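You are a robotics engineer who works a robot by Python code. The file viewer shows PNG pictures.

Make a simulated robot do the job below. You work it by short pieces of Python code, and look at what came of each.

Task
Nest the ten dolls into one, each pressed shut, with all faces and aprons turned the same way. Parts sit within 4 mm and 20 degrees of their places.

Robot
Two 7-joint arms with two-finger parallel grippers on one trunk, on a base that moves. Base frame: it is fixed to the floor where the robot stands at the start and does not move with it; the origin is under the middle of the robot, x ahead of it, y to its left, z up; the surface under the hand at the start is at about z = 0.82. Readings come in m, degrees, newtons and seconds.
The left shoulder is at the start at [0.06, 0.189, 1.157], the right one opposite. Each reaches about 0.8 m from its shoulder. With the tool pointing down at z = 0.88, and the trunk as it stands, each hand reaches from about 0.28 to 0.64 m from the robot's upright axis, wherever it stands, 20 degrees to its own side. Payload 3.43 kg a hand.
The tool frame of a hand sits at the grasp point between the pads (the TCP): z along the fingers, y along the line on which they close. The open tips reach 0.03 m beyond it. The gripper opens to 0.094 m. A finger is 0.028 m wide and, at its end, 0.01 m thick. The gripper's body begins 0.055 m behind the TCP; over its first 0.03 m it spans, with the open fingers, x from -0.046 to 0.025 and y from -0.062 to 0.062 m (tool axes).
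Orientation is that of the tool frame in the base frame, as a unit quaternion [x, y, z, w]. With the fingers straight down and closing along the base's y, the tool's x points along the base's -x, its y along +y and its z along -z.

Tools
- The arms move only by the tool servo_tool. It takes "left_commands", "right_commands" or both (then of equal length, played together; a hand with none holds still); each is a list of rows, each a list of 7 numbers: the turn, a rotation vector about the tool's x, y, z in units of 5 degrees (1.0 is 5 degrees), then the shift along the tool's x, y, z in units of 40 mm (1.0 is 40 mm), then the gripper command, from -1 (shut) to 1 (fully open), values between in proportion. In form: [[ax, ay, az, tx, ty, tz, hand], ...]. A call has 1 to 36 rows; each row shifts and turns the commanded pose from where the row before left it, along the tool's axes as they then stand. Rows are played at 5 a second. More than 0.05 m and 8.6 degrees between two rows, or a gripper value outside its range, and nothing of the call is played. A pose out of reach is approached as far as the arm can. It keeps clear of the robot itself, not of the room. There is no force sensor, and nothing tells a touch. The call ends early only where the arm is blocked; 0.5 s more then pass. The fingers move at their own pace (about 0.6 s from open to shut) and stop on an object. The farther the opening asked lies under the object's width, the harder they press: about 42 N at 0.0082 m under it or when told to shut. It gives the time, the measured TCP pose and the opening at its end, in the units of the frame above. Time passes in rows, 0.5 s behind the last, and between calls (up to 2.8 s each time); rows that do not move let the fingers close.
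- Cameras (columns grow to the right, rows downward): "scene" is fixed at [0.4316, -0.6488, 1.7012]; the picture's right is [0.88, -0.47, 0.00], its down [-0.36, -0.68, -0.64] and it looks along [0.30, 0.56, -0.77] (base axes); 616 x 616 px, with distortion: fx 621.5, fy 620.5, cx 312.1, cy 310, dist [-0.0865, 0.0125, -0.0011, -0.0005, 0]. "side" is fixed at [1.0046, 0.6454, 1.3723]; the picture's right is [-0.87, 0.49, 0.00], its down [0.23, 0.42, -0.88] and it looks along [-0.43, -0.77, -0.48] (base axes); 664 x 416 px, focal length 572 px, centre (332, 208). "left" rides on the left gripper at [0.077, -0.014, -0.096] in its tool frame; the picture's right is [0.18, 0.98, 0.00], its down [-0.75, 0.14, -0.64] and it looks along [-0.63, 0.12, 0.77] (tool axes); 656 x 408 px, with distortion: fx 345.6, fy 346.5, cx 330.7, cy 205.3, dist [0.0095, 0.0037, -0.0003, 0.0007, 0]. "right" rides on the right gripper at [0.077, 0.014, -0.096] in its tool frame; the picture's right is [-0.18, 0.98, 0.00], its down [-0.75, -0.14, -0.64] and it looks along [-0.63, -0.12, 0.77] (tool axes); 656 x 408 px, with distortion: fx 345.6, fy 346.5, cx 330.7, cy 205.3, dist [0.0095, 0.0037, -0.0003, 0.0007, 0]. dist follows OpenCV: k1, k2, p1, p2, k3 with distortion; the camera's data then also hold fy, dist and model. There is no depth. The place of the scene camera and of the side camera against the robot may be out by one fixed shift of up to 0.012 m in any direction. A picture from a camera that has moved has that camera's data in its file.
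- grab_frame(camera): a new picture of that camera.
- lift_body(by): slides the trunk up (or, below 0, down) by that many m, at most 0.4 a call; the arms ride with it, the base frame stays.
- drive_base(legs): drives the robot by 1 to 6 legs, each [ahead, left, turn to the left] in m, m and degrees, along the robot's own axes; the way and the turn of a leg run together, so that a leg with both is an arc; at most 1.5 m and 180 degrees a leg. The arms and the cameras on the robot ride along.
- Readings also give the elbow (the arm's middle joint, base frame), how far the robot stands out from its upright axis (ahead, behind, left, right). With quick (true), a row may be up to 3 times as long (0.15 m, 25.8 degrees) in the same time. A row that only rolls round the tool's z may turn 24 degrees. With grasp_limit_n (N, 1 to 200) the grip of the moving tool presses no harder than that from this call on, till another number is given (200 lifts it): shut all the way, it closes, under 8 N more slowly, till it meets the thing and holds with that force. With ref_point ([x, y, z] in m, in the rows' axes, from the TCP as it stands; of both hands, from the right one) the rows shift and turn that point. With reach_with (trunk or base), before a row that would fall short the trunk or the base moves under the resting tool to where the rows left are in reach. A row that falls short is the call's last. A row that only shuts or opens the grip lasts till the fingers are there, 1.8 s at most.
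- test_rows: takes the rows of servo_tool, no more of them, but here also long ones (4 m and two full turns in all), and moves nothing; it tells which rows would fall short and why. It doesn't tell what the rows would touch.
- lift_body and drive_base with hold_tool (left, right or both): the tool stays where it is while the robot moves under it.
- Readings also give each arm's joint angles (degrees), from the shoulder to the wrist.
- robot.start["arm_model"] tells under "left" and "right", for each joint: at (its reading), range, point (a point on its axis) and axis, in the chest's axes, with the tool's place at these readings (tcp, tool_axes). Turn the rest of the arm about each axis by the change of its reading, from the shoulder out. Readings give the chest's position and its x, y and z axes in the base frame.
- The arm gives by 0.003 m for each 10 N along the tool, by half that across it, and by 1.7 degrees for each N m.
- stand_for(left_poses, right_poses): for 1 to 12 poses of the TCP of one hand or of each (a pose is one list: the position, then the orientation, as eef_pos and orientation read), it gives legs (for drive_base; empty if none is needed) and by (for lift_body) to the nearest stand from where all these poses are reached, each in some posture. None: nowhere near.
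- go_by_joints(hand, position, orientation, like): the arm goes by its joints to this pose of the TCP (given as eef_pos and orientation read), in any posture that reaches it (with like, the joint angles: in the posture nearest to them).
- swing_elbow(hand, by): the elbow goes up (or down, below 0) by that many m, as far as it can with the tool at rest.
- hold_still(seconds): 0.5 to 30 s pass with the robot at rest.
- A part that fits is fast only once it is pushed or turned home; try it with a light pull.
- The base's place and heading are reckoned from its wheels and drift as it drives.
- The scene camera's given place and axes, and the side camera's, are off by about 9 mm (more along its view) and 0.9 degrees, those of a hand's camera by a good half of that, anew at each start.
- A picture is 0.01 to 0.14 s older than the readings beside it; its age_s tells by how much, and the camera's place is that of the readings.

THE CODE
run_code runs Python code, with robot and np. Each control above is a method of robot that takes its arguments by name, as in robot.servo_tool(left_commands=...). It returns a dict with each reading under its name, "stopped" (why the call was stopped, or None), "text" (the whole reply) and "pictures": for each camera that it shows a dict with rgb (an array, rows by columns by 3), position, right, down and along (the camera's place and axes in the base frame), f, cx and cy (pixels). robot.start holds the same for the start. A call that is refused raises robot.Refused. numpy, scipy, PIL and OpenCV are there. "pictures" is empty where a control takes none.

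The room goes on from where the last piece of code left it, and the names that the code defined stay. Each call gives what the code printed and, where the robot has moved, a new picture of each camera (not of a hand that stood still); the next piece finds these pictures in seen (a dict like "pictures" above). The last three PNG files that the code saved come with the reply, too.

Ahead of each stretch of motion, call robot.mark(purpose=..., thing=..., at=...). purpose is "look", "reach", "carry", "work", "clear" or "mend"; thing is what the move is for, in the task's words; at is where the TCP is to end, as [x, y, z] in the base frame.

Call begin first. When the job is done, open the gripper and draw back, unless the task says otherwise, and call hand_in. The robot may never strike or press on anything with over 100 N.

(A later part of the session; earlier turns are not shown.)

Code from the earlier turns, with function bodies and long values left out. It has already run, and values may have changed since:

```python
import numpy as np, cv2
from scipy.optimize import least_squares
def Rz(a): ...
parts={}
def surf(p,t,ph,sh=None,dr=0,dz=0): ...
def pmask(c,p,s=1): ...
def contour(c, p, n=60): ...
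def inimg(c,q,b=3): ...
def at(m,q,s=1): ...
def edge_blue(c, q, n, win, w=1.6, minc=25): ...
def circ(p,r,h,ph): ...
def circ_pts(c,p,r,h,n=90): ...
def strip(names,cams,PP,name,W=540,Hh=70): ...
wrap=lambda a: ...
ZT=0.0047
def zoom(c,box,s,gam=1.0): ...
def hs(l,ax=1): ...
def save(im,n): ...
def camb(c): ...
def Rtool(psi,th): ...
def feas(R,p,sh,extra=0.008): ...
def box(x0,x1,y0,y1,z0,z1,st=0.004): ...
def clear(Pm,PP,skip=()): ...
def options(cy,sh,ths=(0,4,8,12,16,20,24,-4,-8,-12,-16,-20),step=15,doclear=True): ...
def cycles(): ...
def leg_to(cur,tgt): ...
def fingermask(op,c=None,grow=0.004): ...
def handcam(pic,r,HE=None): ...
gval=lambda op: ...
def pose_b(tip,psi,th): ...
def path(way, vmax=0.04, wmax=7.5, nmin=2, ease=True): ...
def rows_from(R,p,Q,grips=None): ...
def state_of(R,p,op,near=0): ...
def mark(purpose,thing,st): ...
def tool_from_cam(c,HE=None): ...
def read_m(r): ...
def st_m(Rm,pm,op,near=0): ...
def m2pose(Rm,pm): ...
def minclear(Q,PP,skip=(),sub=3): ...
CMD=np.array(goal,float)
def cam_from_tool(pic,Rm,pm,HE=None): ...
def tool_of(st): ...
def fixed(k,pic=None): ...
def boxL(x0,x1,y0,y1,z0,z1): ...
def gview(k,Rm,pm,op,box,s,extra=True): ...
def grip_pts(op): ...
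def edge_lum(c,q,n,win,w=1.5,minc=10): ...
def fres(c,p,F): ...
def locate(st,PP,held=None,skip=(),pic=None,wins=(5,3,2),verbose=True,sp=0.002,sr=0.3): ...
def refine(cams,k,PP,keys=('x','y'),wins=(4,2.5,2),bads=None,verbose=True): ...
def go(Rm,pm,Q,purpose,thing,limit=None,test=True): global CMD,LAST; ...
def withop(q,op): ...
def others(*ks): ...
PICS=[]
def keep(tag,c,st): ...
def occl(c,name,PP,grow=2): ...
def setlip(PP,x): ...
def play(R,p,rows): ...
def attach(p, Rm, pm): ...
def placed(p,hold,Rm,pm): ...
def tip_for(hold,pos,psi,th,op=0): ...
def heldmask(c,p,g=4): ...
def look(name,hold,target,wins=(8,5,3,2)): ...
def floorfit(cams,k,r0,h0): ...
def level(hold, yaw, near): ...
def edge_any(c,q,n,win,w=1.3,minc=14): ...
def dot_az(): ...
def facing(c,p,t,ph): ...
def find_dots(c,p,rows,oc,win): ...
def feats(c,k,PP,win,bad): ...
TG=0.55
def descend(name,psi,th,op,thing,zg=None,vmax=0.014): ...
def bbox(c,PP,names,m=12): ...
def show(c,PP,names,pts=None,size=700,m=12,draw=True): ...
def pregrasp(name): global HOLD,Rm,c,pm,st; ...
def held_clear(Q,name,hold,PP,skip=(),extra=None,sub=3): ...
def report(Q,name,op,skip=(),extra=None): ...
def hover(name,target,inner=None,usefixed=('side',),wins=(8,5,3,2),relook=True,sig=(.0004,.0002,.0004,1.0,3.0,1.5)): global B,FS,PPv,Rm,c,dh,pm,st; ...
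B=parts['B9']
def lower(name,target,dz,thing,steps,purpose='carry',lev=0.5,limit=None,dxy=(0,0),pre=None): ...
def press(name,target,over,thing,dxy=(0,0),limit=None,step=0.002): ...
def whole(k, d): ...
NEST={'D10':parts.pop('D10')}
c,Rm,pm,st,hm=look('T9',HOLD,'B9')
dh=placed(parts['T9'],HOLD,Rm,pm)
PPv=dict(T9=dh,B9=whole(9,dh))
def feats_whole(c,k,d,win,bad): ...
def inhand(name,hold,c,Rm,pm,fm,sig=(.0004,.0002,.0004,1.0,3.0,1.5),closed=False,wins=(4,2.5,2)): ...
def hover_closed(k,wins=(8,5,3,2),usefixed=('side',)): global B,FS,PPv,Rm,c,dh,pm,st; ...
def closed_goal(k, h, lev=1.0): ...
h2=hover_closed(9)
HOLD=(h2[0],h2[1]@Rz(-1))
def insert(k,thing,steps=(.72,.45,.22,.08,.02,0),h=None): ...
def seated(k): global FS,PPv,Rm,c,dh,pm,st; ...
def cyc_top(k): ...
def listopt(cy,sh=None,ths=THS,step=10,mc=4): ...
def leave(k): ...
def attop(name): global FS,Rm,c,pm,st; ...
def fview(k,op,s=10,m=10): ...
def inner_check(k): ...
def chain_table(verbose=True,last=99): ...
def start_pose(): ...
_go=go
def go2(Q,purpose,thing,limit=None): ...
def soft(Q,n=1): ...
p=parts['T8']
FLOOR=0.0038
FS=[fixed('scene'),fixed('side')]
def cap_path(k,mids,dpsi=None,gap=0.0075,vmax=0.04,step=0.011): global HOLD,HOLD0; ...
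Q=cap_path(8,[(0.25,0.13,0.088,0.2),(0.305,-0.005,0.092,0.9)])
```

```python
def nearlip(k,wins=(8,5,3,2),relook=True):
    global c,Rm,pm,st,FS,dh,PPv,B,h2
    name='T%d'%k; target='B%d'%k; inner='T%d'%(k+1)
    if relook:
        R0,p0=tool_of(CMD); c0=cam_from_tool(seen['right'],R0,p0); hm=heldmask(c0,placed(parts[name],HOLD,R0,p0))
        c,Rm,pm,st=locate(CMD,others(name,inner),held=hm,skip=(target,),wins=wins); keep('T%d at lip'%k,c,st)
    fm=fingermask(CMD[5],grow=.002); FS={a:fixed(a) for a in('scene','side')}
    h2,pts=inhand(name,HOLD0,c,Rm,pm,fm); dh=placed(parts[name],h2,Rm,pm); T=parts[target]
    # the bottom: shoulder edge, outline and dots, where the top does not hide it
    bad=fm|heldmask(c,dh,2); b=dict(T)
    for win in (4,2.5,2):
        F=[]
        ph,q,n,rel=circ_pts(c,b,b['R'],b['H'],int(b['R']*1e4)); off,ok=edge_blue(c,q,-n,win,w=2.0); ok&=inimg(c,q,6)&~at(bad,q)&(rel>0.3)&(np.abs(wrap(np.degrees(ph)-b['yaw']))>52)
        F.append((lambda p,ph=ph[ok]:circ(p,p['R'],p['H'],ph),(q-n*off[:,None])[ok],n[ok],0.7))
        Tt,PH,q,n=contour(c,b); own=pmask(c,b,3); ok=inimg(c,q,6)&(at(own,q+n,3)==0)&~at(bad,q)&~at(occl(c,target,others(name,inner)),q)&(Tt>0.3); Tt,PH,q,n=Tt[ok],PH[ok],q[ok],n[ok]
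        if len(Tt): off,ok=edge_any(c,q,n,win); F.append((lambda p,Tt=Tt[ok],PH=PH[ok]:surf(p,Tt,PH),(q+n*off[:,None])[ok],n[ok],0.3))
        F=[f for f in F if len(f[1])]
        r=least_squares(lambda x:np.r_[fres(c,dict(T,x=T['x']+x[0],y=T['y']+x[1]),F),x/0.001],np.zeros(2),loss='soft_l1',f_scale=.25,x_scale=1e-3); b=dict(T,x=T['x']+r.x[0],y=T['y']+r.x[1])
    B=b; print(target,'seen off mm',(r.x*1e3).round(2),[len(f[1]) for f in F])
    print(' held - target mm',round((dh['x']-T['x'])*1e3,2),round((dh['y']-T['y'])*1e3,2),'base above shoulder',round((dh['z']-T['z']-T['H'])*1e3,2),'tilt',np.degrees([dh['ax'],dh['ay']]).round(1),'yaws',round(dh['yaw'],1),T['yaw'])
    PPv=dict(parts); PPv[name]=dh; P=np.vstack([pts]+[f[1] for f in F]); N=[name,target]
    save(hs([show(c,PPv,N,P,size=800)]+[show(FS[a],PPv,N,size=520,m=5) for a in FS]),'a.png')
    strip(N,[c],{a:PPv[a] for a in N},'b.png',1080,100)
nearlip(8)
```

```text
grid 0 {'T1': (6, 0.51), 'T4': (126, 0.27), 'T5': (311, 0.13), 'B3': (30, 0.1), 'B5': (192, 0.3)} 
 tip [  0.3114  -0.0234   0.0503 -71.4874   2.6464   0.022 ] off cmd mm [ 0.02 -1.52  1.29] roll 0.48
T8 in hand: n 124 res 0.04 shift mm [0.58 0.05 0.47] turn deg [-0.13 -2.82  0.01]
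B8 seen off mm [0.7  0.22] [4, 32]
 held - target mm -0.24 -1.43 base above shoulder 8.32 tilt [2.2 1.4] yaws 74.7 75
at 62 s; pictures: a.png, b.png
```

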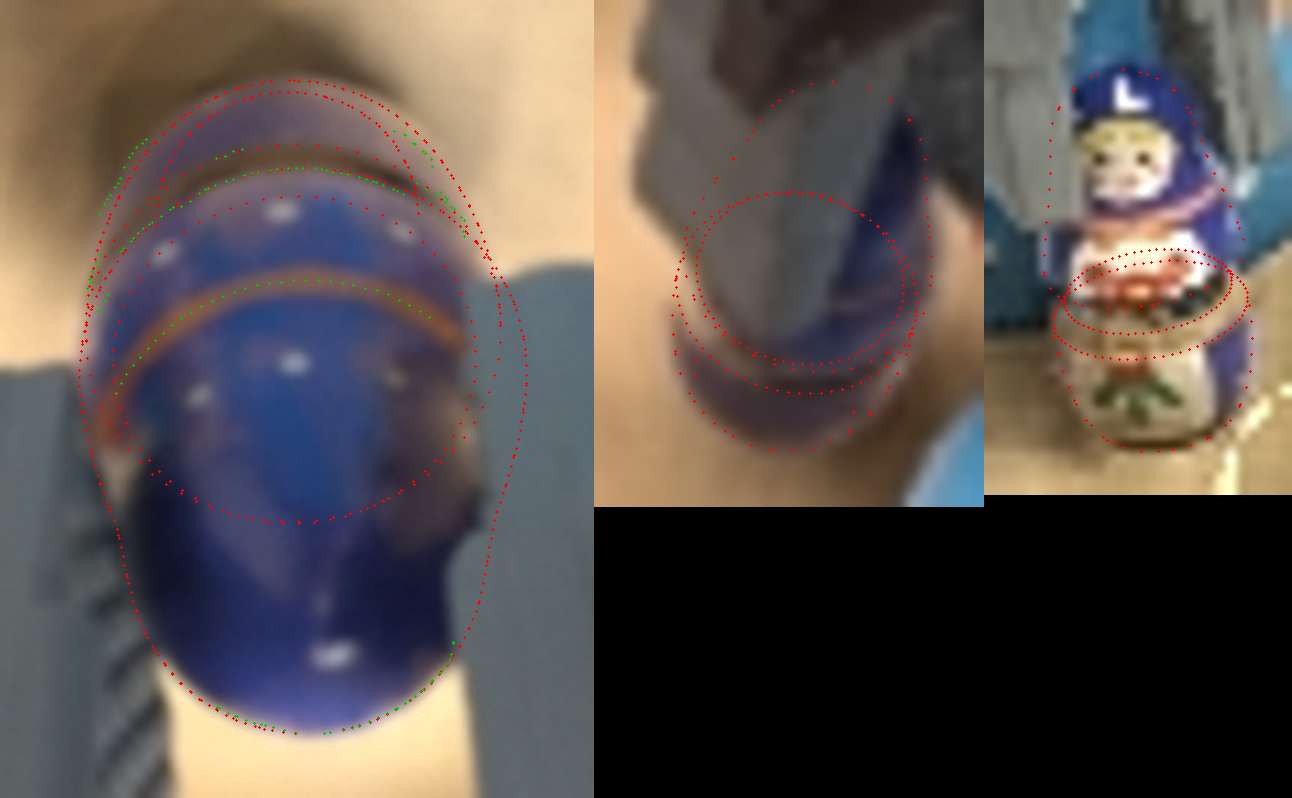

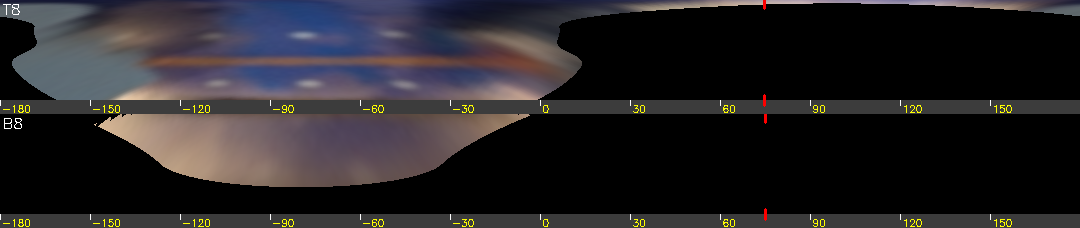

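```python
N=['T8','B8']; strip(N,[c,FS['side']],{a:PPv[a] for a in N},'b.png',720,160)
cp=[p for p in PICS if p[0]=='None over T8'][-1][1]
save(hs([zoom(cp,(290,65,390,195),6),zoom(c,(290,65,390,195),6,.7),zoom(FS['side'],(160,215,188,260),16)]),'a.png')
```

```text
at 62 s; pictures: b.png, a.png
```

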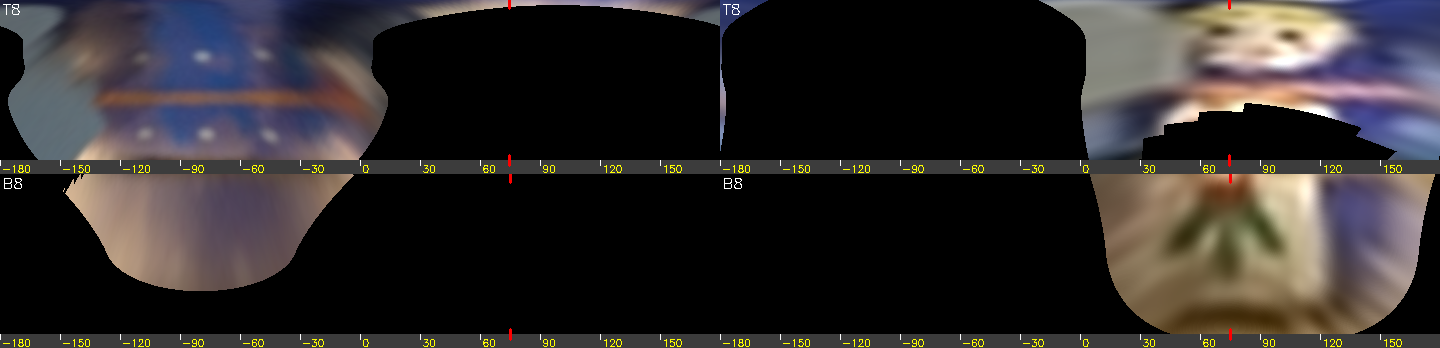

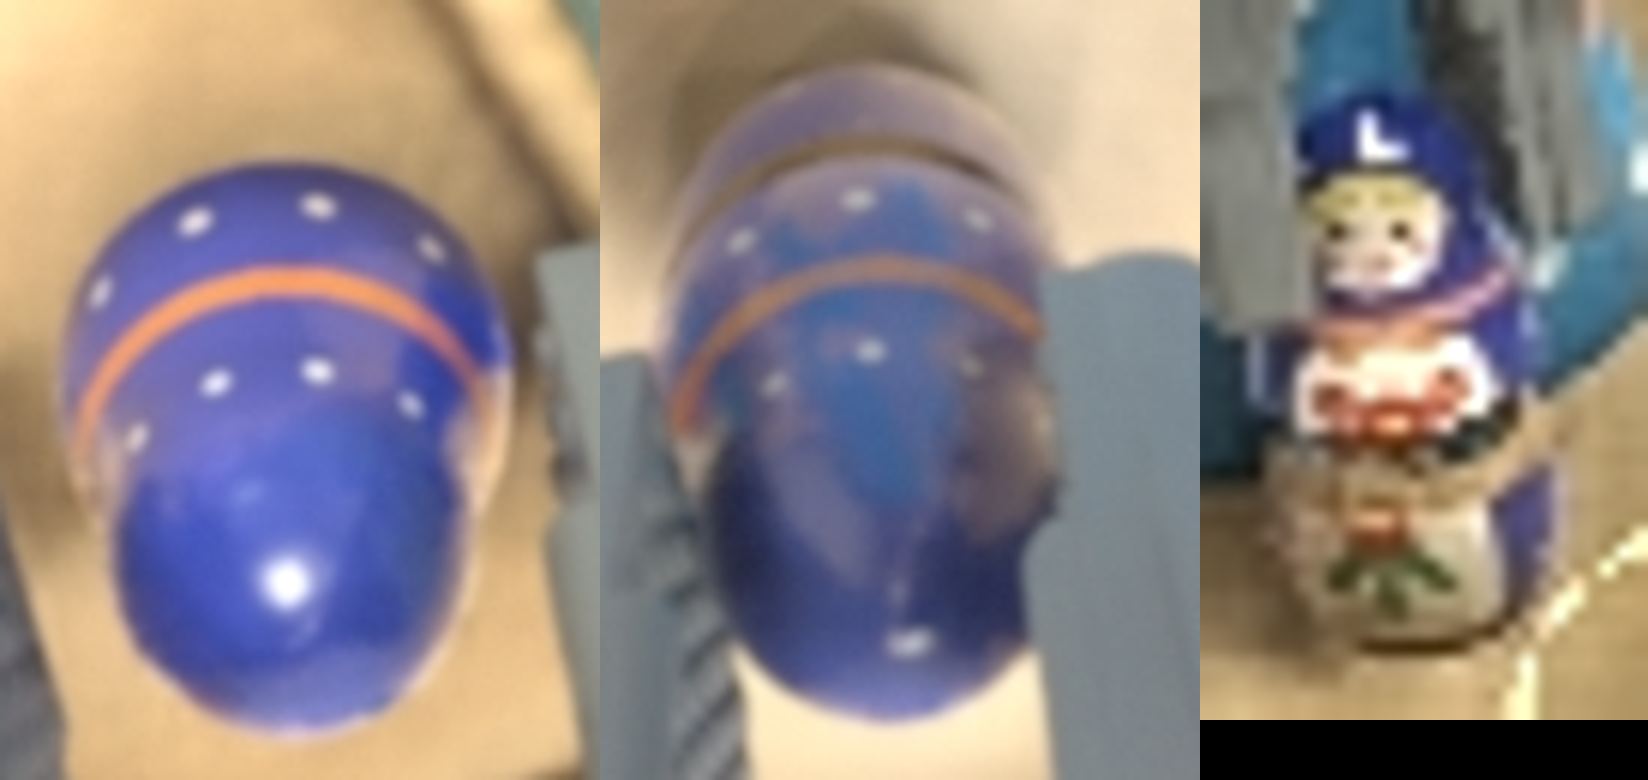

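```python
HOLD0=(HOLD0[0],HOLD0[1]@Rz(13.2)); nearlip(8,relook=False)
```

```text
T8 in hand: n 128 res 0.05 shift mm [0.6  0.06 0.47] turn deg [ 0.35 -2.86  0.07]
B8 seen off mm [0.75 0.25] [3, 30]
 held - target mm -0.12 -1.4 base above shoulder 8.32 tilt [2.4 0.9] yaws 87.8 75
at 62 s; pictures: a.png, b.png
```

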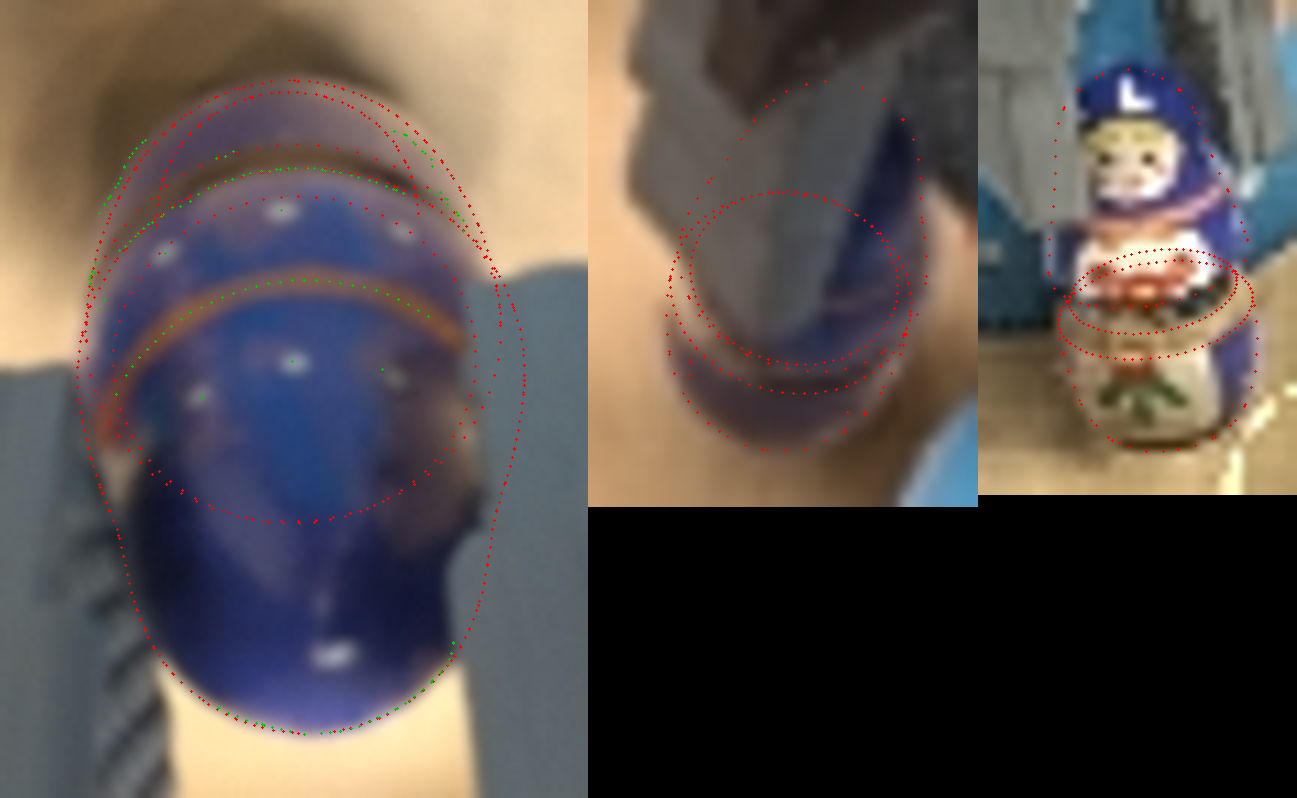

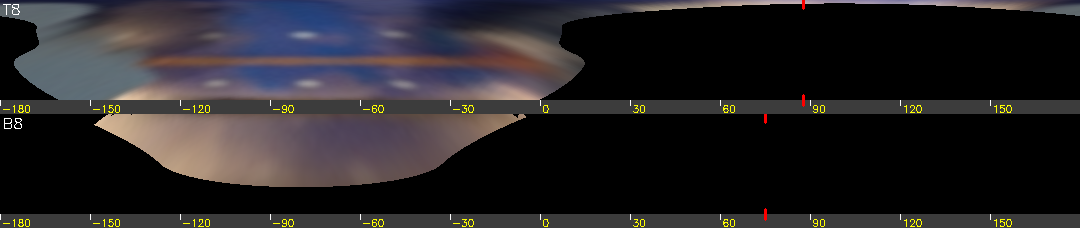

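```python
HOLD=h2; HOLD0=h2; parts['B8'].update(x=0.3115,y=-0.0213)
def lower(name,target,dz,thing,steps,purpose='carry',lev=0.6,limit=None,dxy=(0,0),turn=(1,)):
    B=parts[target]; psi,th,roll=level(HOLD,B['yaw'],st[3]); th=st[4]+lev*(th-st[4]); Q=[]
    d0=placed(parts[name],HOLD,Rm,pm)
    for i,s in enumerate(steps):
        t=turn[min(i,len(turn)-1)]; z=B['z']+B['H']+dz; Q.append(tip_for(HOLD,[B['x']+dxy[0],B['y']+dxy[1],z+s*(d0['z']-z)],st[3]+t*(psi-st[3]),st[4]+t*(th-st[4])))
    print('goal',Q[-1],'move mm',((Q[-1]-st)[:3]*1e3).round(2))
    return go2(np.array(Q),purpose,thing,limit=limit)
r=lower('T8','B8',0.0055,'eighth doll top',(.9,.5,.1,0),turn=(.35,.8,1))
```

```text
goal [  0.3115  -0.0213   0.0475 -84.2659   1.1259   0.    ] move mm [ 0.05  2.07 -2.81]
seen - chain mm [ 0.33 -1.44 -0.1 ]
t 62.7 rows 4 stopped None open 0.022 read-cmd mm [-0.2  5.3  1. ] [0.72 0.12] q [87.2, 56.1, 11.9, 68.4, 1.8, 43.1, -94.6] chest z 1.1589
at 63 s; pictures: scene, right, side
```

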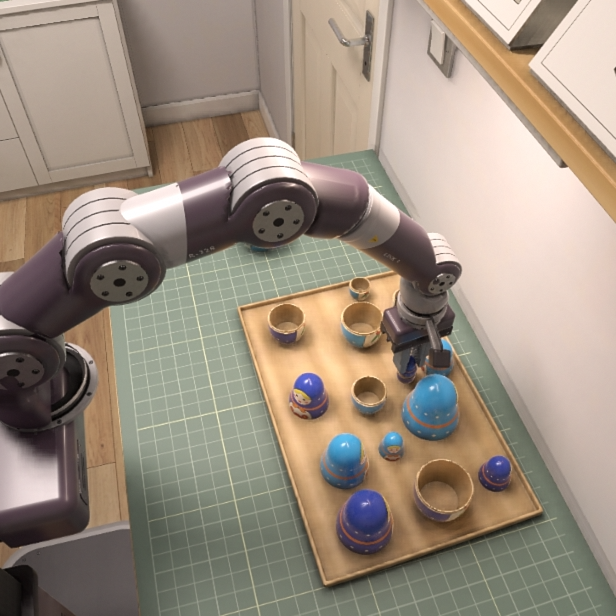

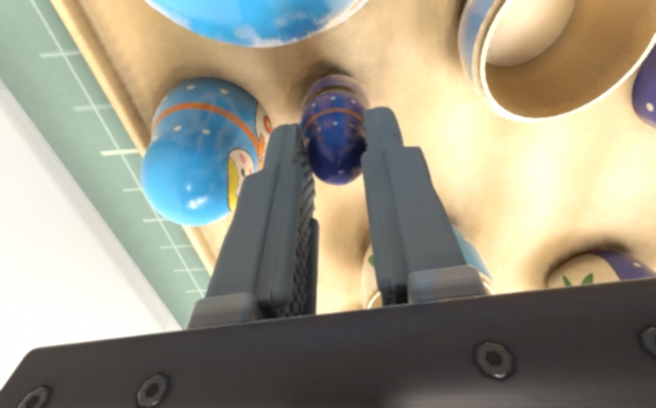

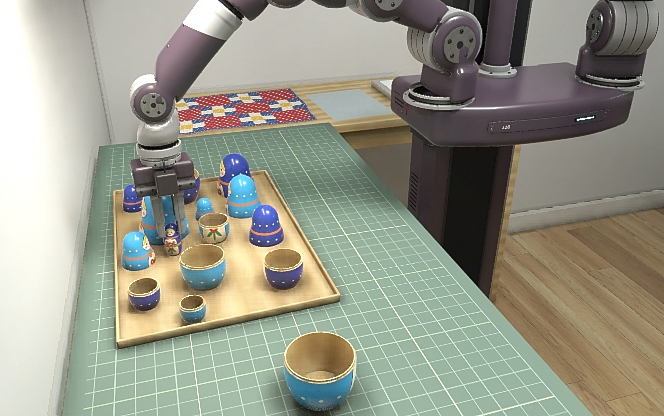

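```python
nearlip(8)
```

```text
grid 0 {'T1': (131, 0.19), 'T4': (34, 0.32), 'T5': (264, 0.21), 'B3': (5, 0.72), 'B5': (100, 0.14)} 
 tip [  0.3115  -0.0209   0.0468 -83.9971   1.9613   0.022 ] off cmd mm [ 0.01  0.48 -0.63] roll -0.1
T8 in hand: n 135 res 0.12 shift mm [-0.01  0.01  0.22] turn deg [0.6  1.06 0.13]
B8 seen off mm [ 0.14 -0.21] [43]
 held - target mm 0.21 0.45 base above shoulder 4.65 tilt [ 0.9 -0.9] yaws 75.1 75
at 63 s; pictures: a.png, b.png
```

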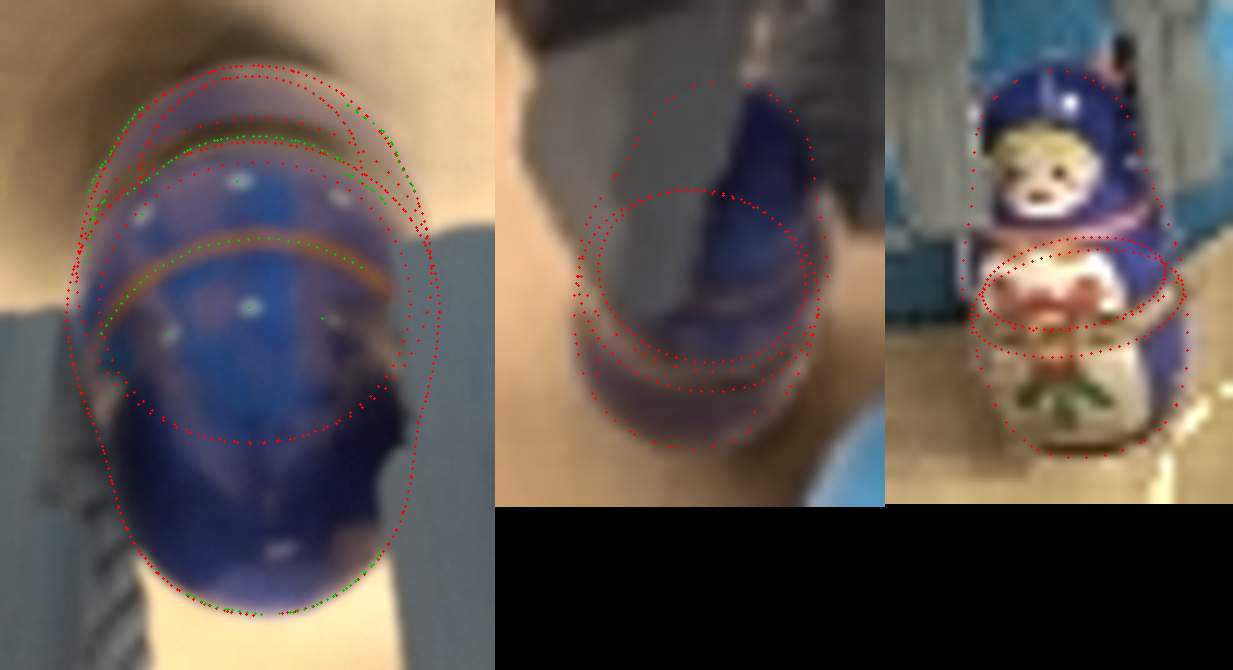

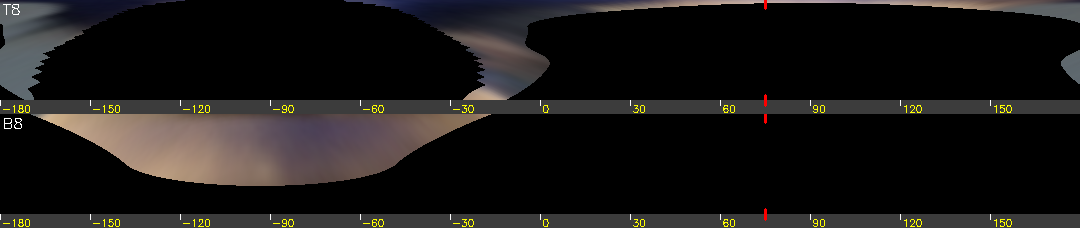

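```python
HOLD=h2
r=press('T8','B8',0.0035,'eighth doll top')
```

```text
goal [  0.3113  -0.0213   0.0387 -83.9971   1.9613   0.    ] drop mm 8.2 xy mm [-0.18 -0.44]
t 64.3 rows 6 stopped None open 0.022 read-cmd mm [1.2 3.5 4.7] [ 0.29 -0.81] q [87.3, 57.1, 11.9, 67.8, 1.9, 43.0, -94.7] chest z 1.159
at 64 s; pictures: scene, right, side
```

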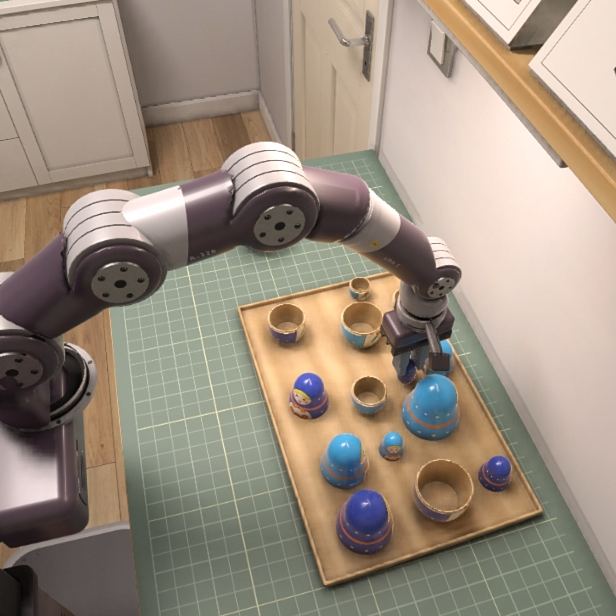

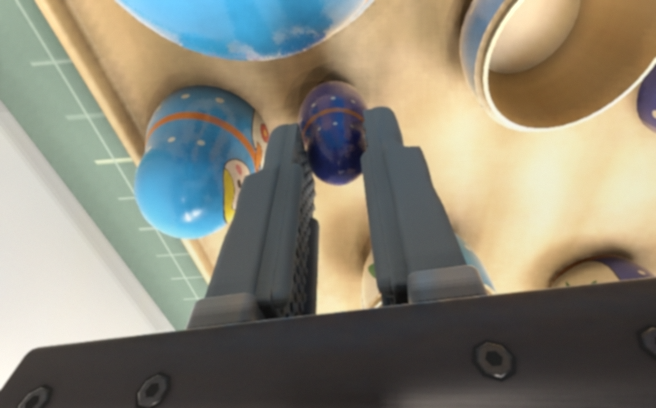

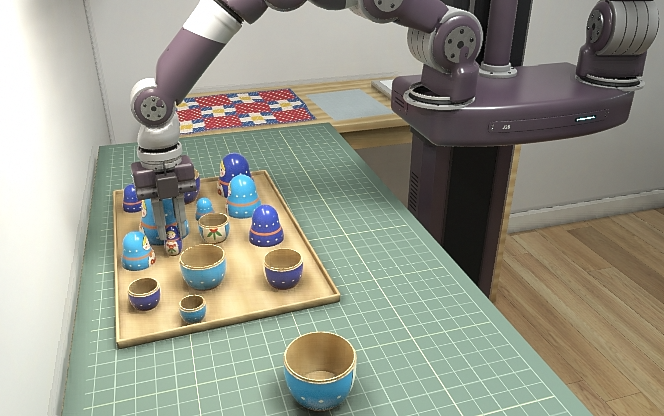

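```python
def seam(k):
    global c,Rm,pm,st,FS,dh,PPv,h2
    name='T%d'%k; target='B%d'%k; inner='T%d'%(k+1)
    R0,p0=tool_of(CMD+[0,0,.003,0,0,0]); c0=cam_from_tool(seen['right'],R0,p0); hm=heldmask(c0,placed(parts[name],HOLD,R0,p0))
    c,Rm,pm,st=locate(CMD+[0,0,.003,0,0,0],others(name,inner),held=hm,skip=(target,),wins=(8,5,3,2)); FS={a:fixed(a) for a in('scene','side')}
    h2,pts=inhand(name,HOLD,c,Rm,pm,fingermask(CMD[5],grow=.002),closed=True); dh=placed(parts[name],h2,Rm,pm); T=parts[target]
    print(' arm gave mm',round((st[2]-CMD[2])*1e3,1),'held - target mm',round((dh['x']-T['x'])*1e3,2),round((dh['y']-T['y'])*1e3,2),'base above shoulder',round((dh['z']-T['z']-T['H'])*1e3,2),'tilt',np.degrees([dh['ax'],dh['ay']]).round(1),'yaws',round(dh['yaw'],1),T['yaw'])
    PPv=dict(parts); PPv[name]=dh; N=[name,target]
    save(hs([show(c,PPv,N,size=800,draw=False)]+[show(FS[a],PPv,N,size=520,m=5,draw=False) for a in FS]),'a.png')
seam(8)
```

```text
grid 0 {'T1': (149, 0.15), 'T4': (31, 0.24), 'T5': (260, 0.19), 'B5': (105, 0.21)} 
 tip [  0.3107  -0.022    0.0412 -84.1115   2.0262   0.022 ] off cmd mm [-0.6  -0.68 -0.53] roll -0.02
T8 in hand: n 168 res 0.07 shift mm [-0.06 -0.1   0.1 ] turn deg [1.31 0.4  1.16]
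 arm gave mm 2.5 held - target mm -0.11 -0.67 base above shoulder -1.12 tilt [ 0.6 -2.2] yaws 73.8 75
at 64 s; pictures: a.png
```

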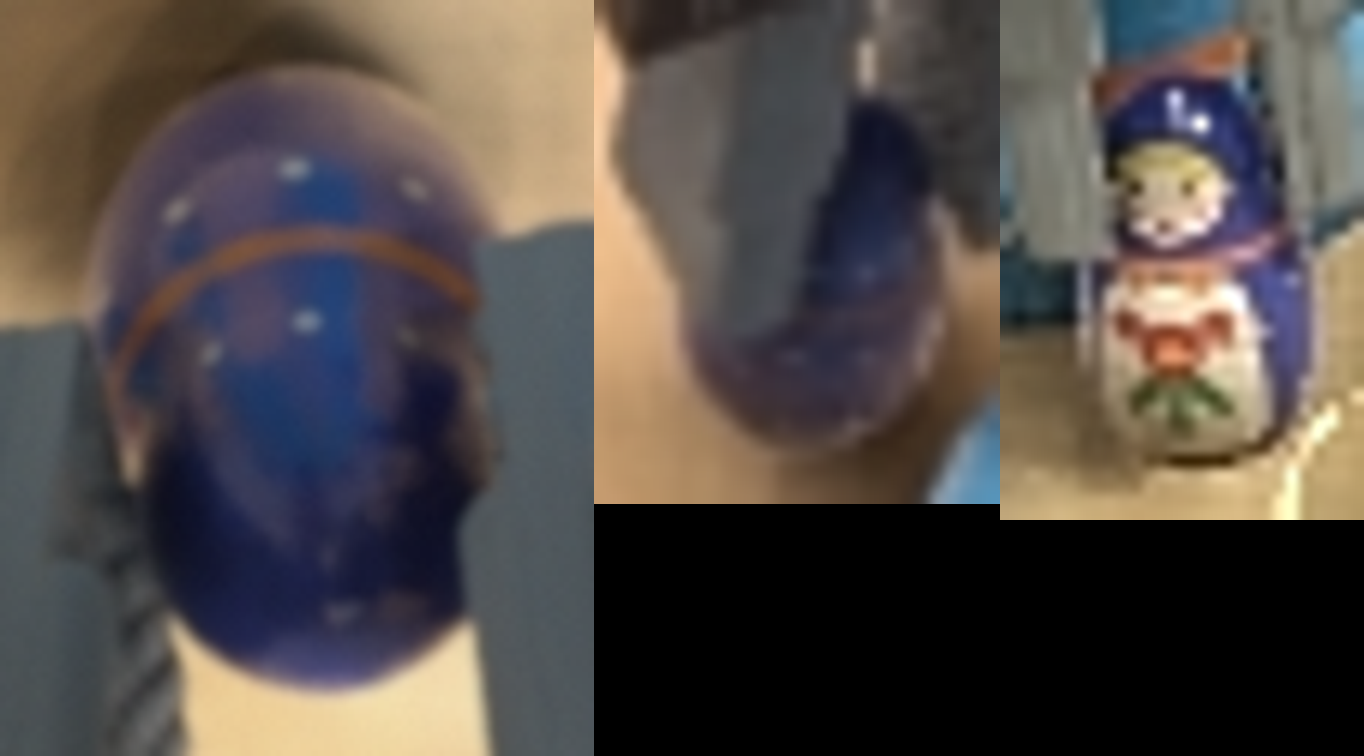

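```python
def carry_closed(k,mids,thing,above=0.008,vmax=0.04,dpsi=None,run=True):
    global st,HOLD,HOLD0
    name='T%d'%k; NEST['T%d'%(k+1)]=parts.pop('T%d'%(k+1),None) or NEST['T%d'%(k+1)]
    N=parts['B%d'%(k-1)]; h=closed_goal(k,N['H']+N['hl']+above,lev=0)
    if dpsi is not None: h[3]+=360*np.round((st[3]+dpsi-h[3])/360)
    a=withop(st,0); up=NEST['T%d'%(k+1)]['H']+0.002
    way=[a,a+[0,0,up,0,0,0]]+[[u,v,z,a[3]+s*(h[3]-a[3]),h[4],0] for u,v,z,s in mids]+[h]
    Q=np.vstack([[a+[0,0,.003,0,0,0]],soft(path(way,vmax=vmax))]); report(Q,name,CMD[5]+.002,extra='B%d'%k)
    if not run: return Q
    Rc,pc=chain_table(False,14); print('chain start',st_m(Rc,pc,0,st[3])[:3],'cmd',CMD[:3])
    R0,p0=tool_of(CMD); return _go(Rm,(p0+.03*R0[:,2]+pc+.03*Rc[:,2])/2-.03*Rm[:,2],Q,'carry',thing)
HOLD0=HOLD
r=carry_closed(8,[(0.31,0.0,0.10,0.1),(0.298,0.14,0.106,0.88)],'eighth doll')
```

```text
rows 25 hand (np.float64(0.018726600866173223), 'T5') held (np.float64(0.006170105633061147), 'B7')
chain start [ 0.3111 -0.0209  0.0393] cmd [ 0.3113 -0.0213  0.0387]
t 69.6 rows 25 stopped None open 0.022 read-cmd mm [-0.4  6.5 -2. ] [0.36 0.72] q [64.2, 60.0, 8.1, 58.5, -3.4, 53.0, 76.8] chest z 1.1589
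at 70 s; pictures: scene, right, side
```

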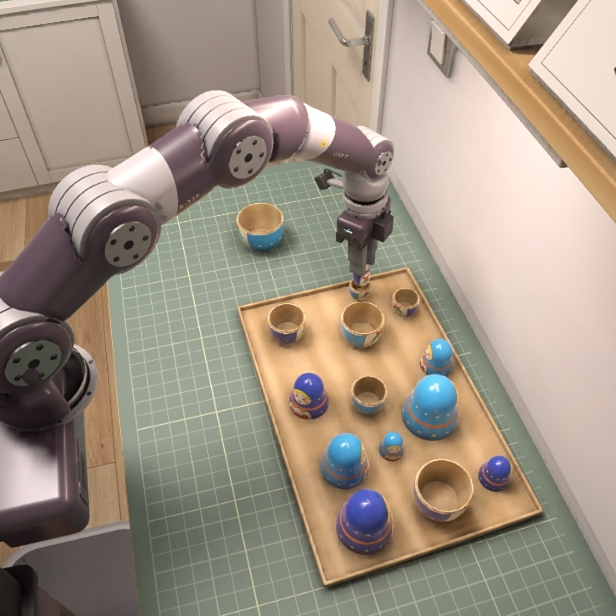

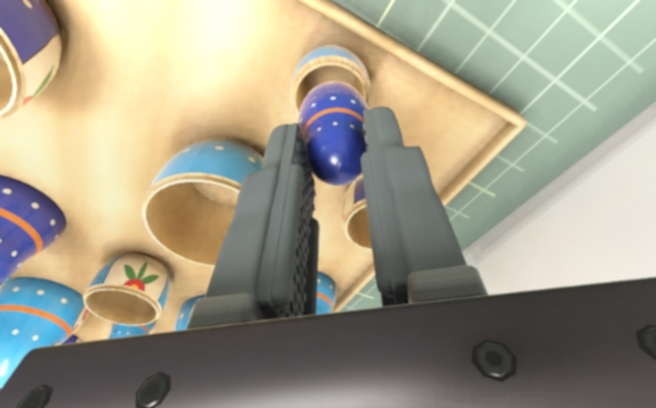

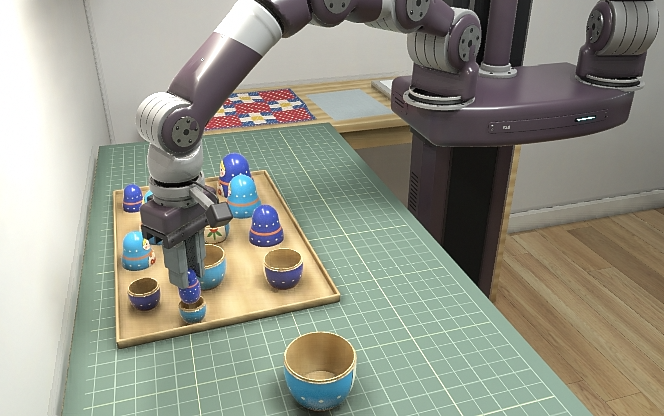

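```python
h2=hover_closed(8)
```

```text
grid 35 {'T2': (8, 0.1), 'T3': (118, 0.11), 'T4': (164, 0.09), 'T5': (45, 0.06), 'T7': (11, 0.21), 'B3': (92, 0.18), 'B4': (21, 0.12), 'B5': (103, 0.85), 'B6': (42, 0.59)} 
 tip [   0.2956    0.1739    0.0768 -228.9636    2.8044    0.022 ] off cmd mm [ 0.91  1.54 -1.93] roll -0.2
T8 in hand: n 163 res 0.08 shift mm [-0.13  0.01  0.17] turn deg [0.64 0.97 0.92]
B7 n 78 res 0.19 {'x': -0.06, 'y': -0.07}
 held - target mm 0.52 1.19 base above table 34.46 tilt [-1.6  0.9] yaws -70.8 -70
at 70 s; pictures: a.png, b.png
```

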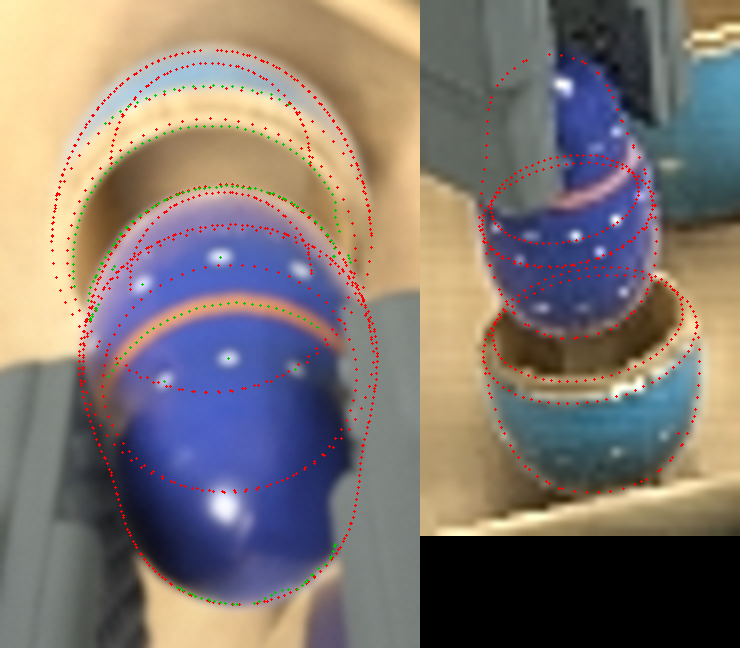

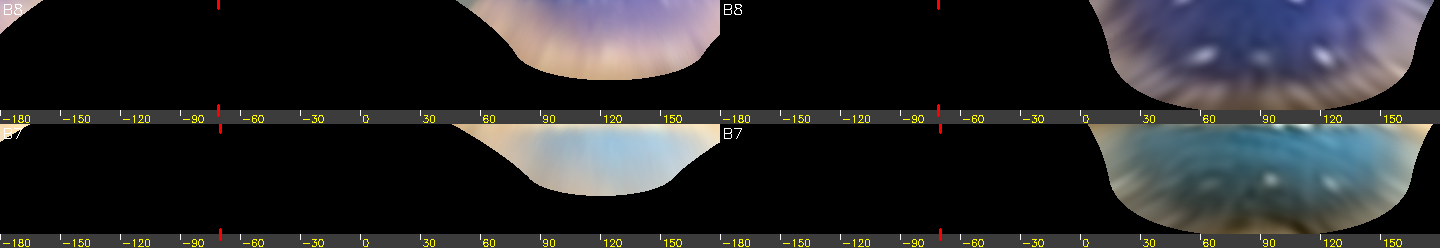

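```python
def insert(k,thing,h=None,step=0.009):
    g=closed_goal(k,FLOOR-0.0003 if h is None else h,lev=.6); d=st[2]-g[2]; n=int(np.ceil((d-.004-.005)/step))
    zs=np.r_[d-.003,np.linspace(d-.003,.005,n+1)[1:],.0015,0]; Q=np.array([g+[0,0,z,0,0,0] for z in zs])
    print('goal',g,'drop mm',round(d*1e3,1),'xy mm',((g-st)[:2]*1e3).round(2)); Qc=Q.copy(); Qc[:,5]=CMD[5]+.011; print('hand',minclear(Qc,parts,('T%d'%k,'B%d'%k)))
    return go2(Q,'carry',thing)
HOLD=(h2[0],h2[1]@Rz(-2.0)); parts['B7'].update(x=B['x'],y=B['y'])
r=insert(8,'eighth doll')
```

```text
goal [   0.2951    0.1724    0.0458 -226.2488    2.421     0.    ] drop mm 31.0 xy mm [-0.54 -1.51]
hand (np.float64(0.010571781487341208), 'B7')
seen - chain mm [1.1  0.84 0.05]
t 71.2 rows 6 stopped None open 0.022 read-cmd mm [-1.9  3.4  3.1] [-0.03  0.09] q [64.6, 62.2, 9.6, 58.4, -3.1, 49.0, 73.9] chest z 1.1589
at 71 s; pictures: scene, right, side
```

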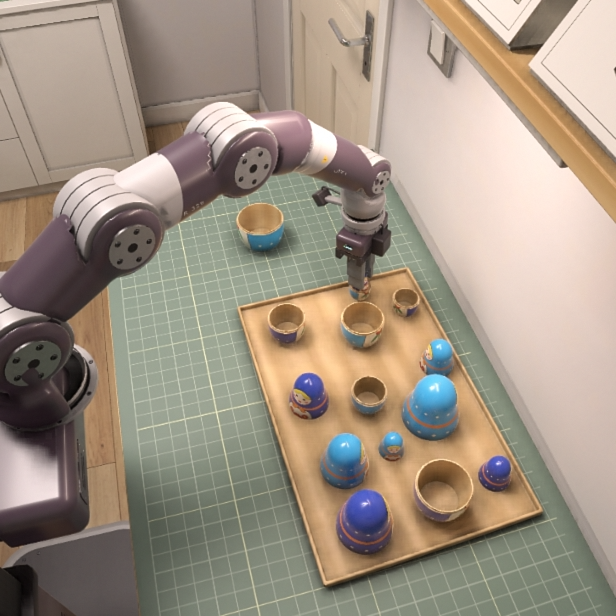

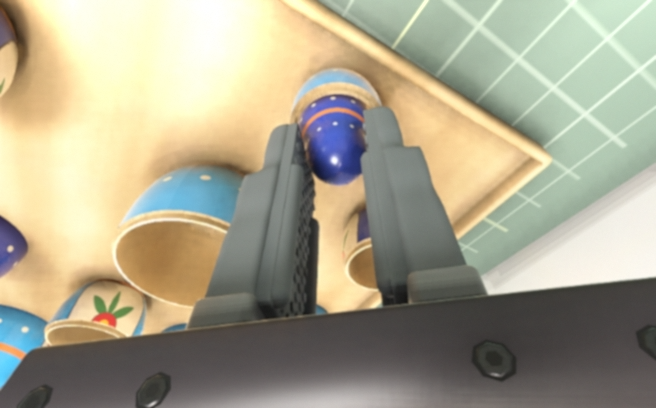

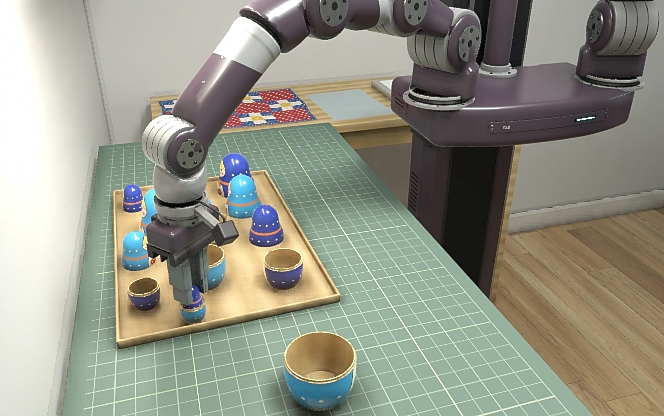

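```python
def seated(k):
    global c,Rm,pm,st,FS,dh,PPv
    name='T%d'%k; target='B%d'%(k-1); R0,p0=tool_of(CMD); c0=cam_from_tool(seen['right'],R0,p0); d0=placed(parts[name],HOLD,R0,p0)
    hm=heldmask(c0,d0); PP=others(name,'B%d'%k)
    c,Rm,pm,st=locate(CMD,PP,held=hm,skip=(target,),wins=(8,5,3,2)); keep('doll %d in'%k,c,st); FS={a:fixed(a) for a in('scene','side')}
    dh=placed(parts[name],HOLD,Rm,pm); w=whole(k,dh); T=parts[target]
    print(' held - target mm',round((w['x']-T['x'])*1e3,2),round((w['y']-T['y'])*1e3,2),'base above table',round((w['z']-T['z'])*1e3,2),'tilt',np.degrees([dh['ax'],dh['ay']]).round(1),'yaws',round(dh['yaw'],1),T['yaw'])
    PPv=dict(parts); PPv[name]=dh; N=[name,target]
    save(hs([show(c,PPv,N,size=700)]+[show(FS[a],PPv,N,size=500,m=6) for a in FS]),'a.png')
seated(8)
P6=others('B8'); p=parts['B6']
for spot in [(0.195,0.045),(0.20,0.035),(0.225,0.16),(0.305,-0.02)]:
  for y6 in (-50,):
    print(spot,y6); listopt(('B6',.045,[((p['x'],p['y'],ZT+.018),0,.03),((*spot,ZT+.018),float(wrap(y6-p['yaw'])),.03)],P6),ths=(0,3,6,9,12),step=7.5,mc=5)
```

```text
grid 44 {'T3': (32, 0.33), 'T4': (54, 0.11), 'T5': (6, 0.09), 'B3': (95, 0.33), 'B5': (45, 0.47), 'B6': (47, 0.51)} 
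 tip [   0.2937    0.1714    0.0462 -226.5117    2.4552    0.022 ] off cmd mm [-1.34 -1.08  0.35] roll 0.17
 held - target mm -1.25 -1.01 base above table 3.85 tilt [-1.2  0.8] yaws -70.3 -70
(0.195, 0.045) -50
B6 [0, 101]
   -112 12 [54, 157] 17/B3 6/B3
   142 12 [-59, 55] 13/B3 15/B4
   150 12 [-51, 63] 15/B3 14/B3
   157 9 [-42, 69] 21/B3 8/B3
(0.2, 0.035) -50
B6 [0, 101]
   142 12 [-59, 57] 13/B3 19/B5
   150 12 [-51, 65] 15/B3 20/B3
   157 9 [-42, 71] 21/B3 13/B3
   165 9 [-34, 79] 26/B3 8/B3
(0.225, 0.16) -50
B6 [0, 101]
   -180 9 [-18, 78] 34/B7 7/T8
   -172 9 [-10, 86] 26/B7 6/T8
   -165 9 [-2, 94] 23/B7 5/T8
   150 12 [-51, 49] 15/B3 7/B3
   157 9 [-42, 55] 21/B3 9/B7
   165 9 [-34, 63] 26/B3 8/B4
   172 9 [-26, 71] 32/B3 7/B4
(0.305, -0.02) -50
B6 [0, 101]
   142 12 [-59, 65] 13/B3 5/T1
at 71 s; pictures: a.png
```

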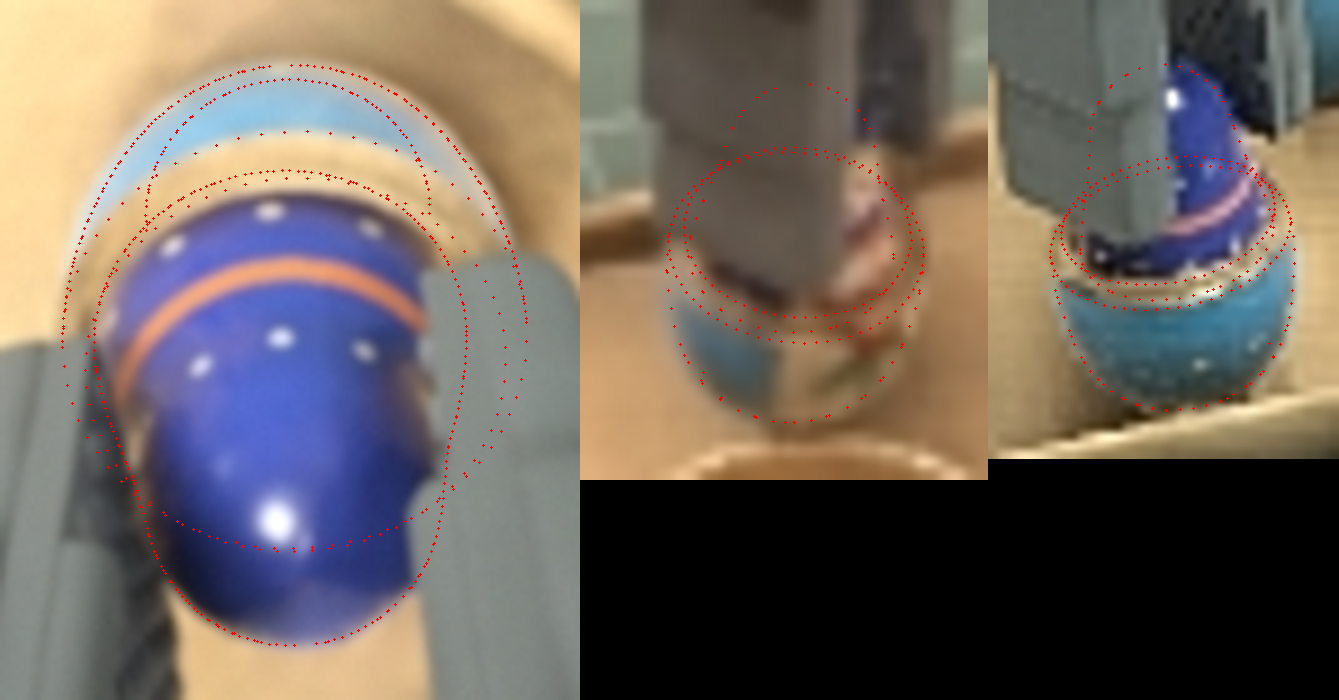

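```python
def release_rows(k,op,fix=True):
    w=whole(k,dh); T=parts['B%d'%(k-1)]; a=withop(st,0); rows=[]
    if fix: a=a+[(T['x']-w['x'])*.75,(T['y']-w['y'])*.75,0,0,0,0]; rows=[a,a]
    a=withop(a,op); return rows+[a],a
rows,a=release_rows(8,0.033); leave(8)
p=parts['B6']; h=np.array([p['x'],p['y'],0.055,-218.5,11,0.059])
Q=np.vstack([rows,soft(path([a,a+[0,0,.022,0,0,.002],[0.33,0.142,0.078,-221,8,.055],h],vmax=0.03))])
print(minclear(Q[3:],parts,('T8',)),len(Q),minclear(Q[6:],parts))
r=_go(Rm,pm,Q,'reach','sixth doll bottom')
```

```text
(np.float64(0.01506660861441271), 'B6') 10 (np.float64(0.01506660861441271), 'B6')
t 74.0 rows 10 stopped None open 0.0593 read-cmd mm [1.3 6.  0.3] [0.33 0.04] q [69.3, 69.0, 5.5, 48.7, -12.2, 51.7, 66.3] chest z 1.1589
at 74 s; pictures: scene, right, side
```

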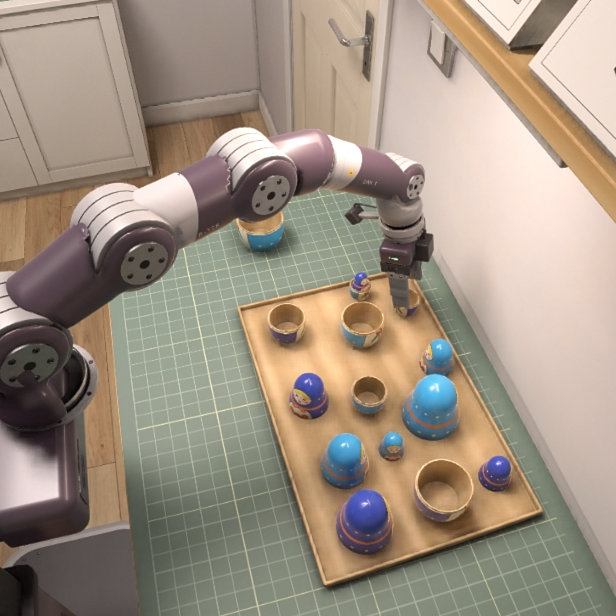

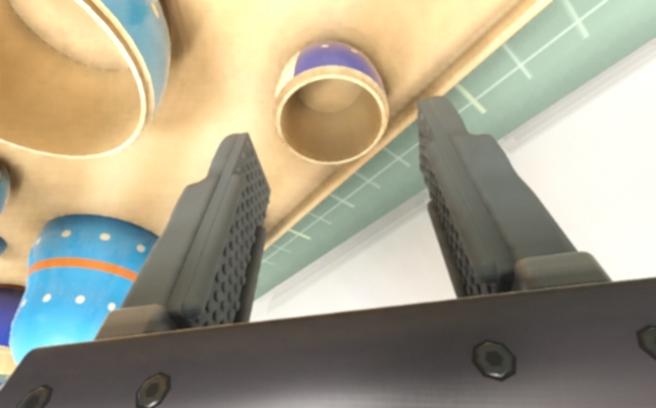

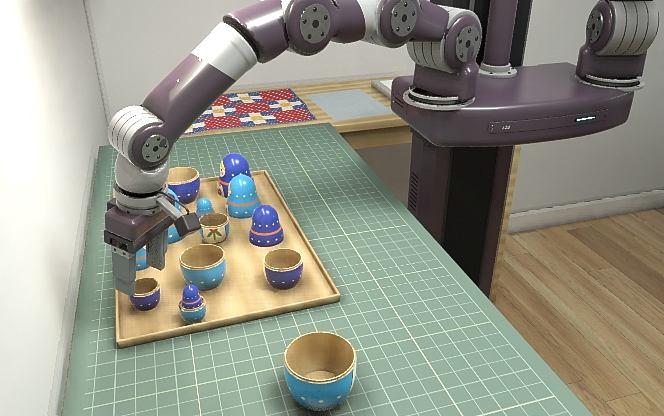

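```python
c,Rm,pm,st,_=look(None,None,'B6'); FS={a:fixed(a) for a in('scene','side')}
p,pts=refine([c],'B6',parts,('x','y'),bads=[fingermask(CMD[5],grow=.001)]); parts['B6']=p
save(hs([show(c,parts,['B6'],pts,size=600)]+[show(FS[a],parts,['T8','B7'],size=500,m=6) for a in FS]),'a.png'); strip(['B6'],[c],parts,'b.png',1080,120)
```

```text
grid 0 {'T1': (199, 0.17), 'T7': (2, 0.11), 'B3': (86, 0.11)} 
 tip [   0.3623    0.1181    0.0538 -218.3072   11.0374    0.0593] off cmd mm [ 0.85  1.73 -1.19] roll -0.1
B6 n 186 res 0.46 {'x': -0.21, 'y': 0.43}
at 74 s; pictures: a.png, b.png
```

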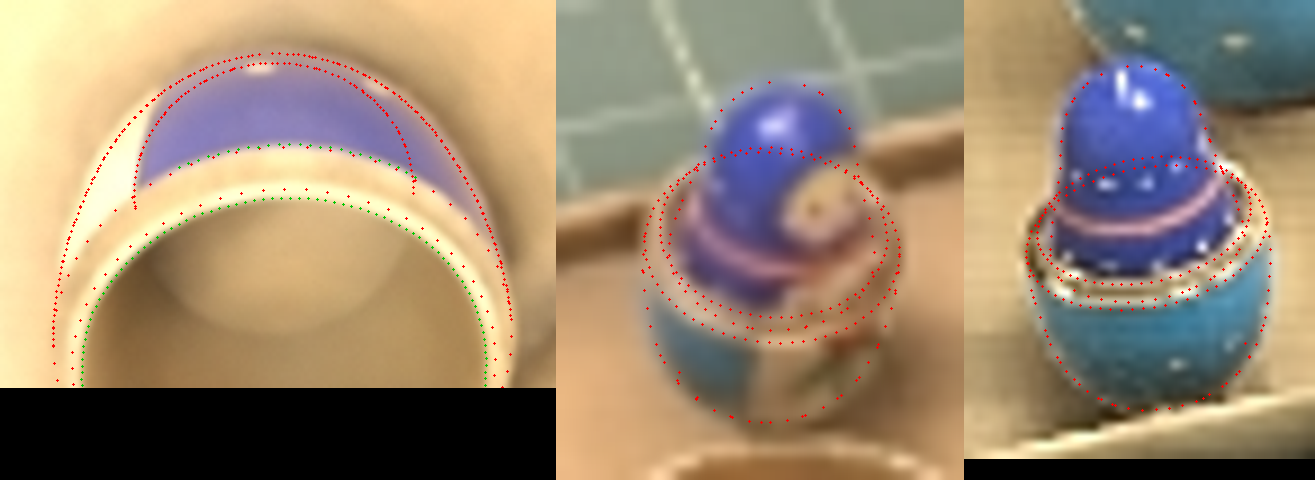

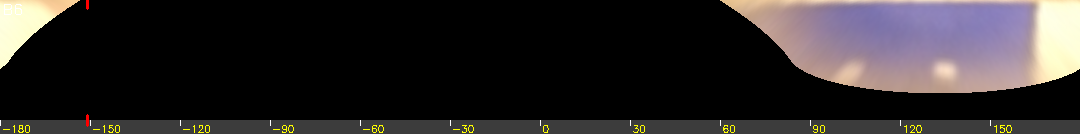

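```python
def descend(name,psi,th,op,thing,zg=None,step=0.011):
    p=parts[name]; g=np.array([p['x'],p['y'],p['z']+(TG*p['H'] if zg is None else zg),psi,th,op]); d=st[2]-g[2]; n=int(np.ceil((d-.005-.005)/step))
    zs=np.r_[d-.005,np.linspace(d-.005,.005,n+1)[1:],.0013,0]; Q=np.array([g+[0,0,z,0,0,0] for z in zs]); print('clear',minclear(Q,parts,(name,)))
    return go2(Q,'reach',thing)
r=descend('B6',-218.5,11,0.059,'sixth doll bottom',zg=0.018)
```

```text
clear (np.float64(0.013123811458815277), 'B3')
seen - chain mm [ 0.31  0.99 -0.7 ]
t 75.5 rows 5 stopped None open 0.0593 read-cmd mm [-1.2  3.1  2.2] [0.17 0.15] q [69.5, 72.2, 6.3, 47.2, -12.6, 49.2, 66.8] chest z 1.1589
at 75 s; pictures: scene, right, side
```

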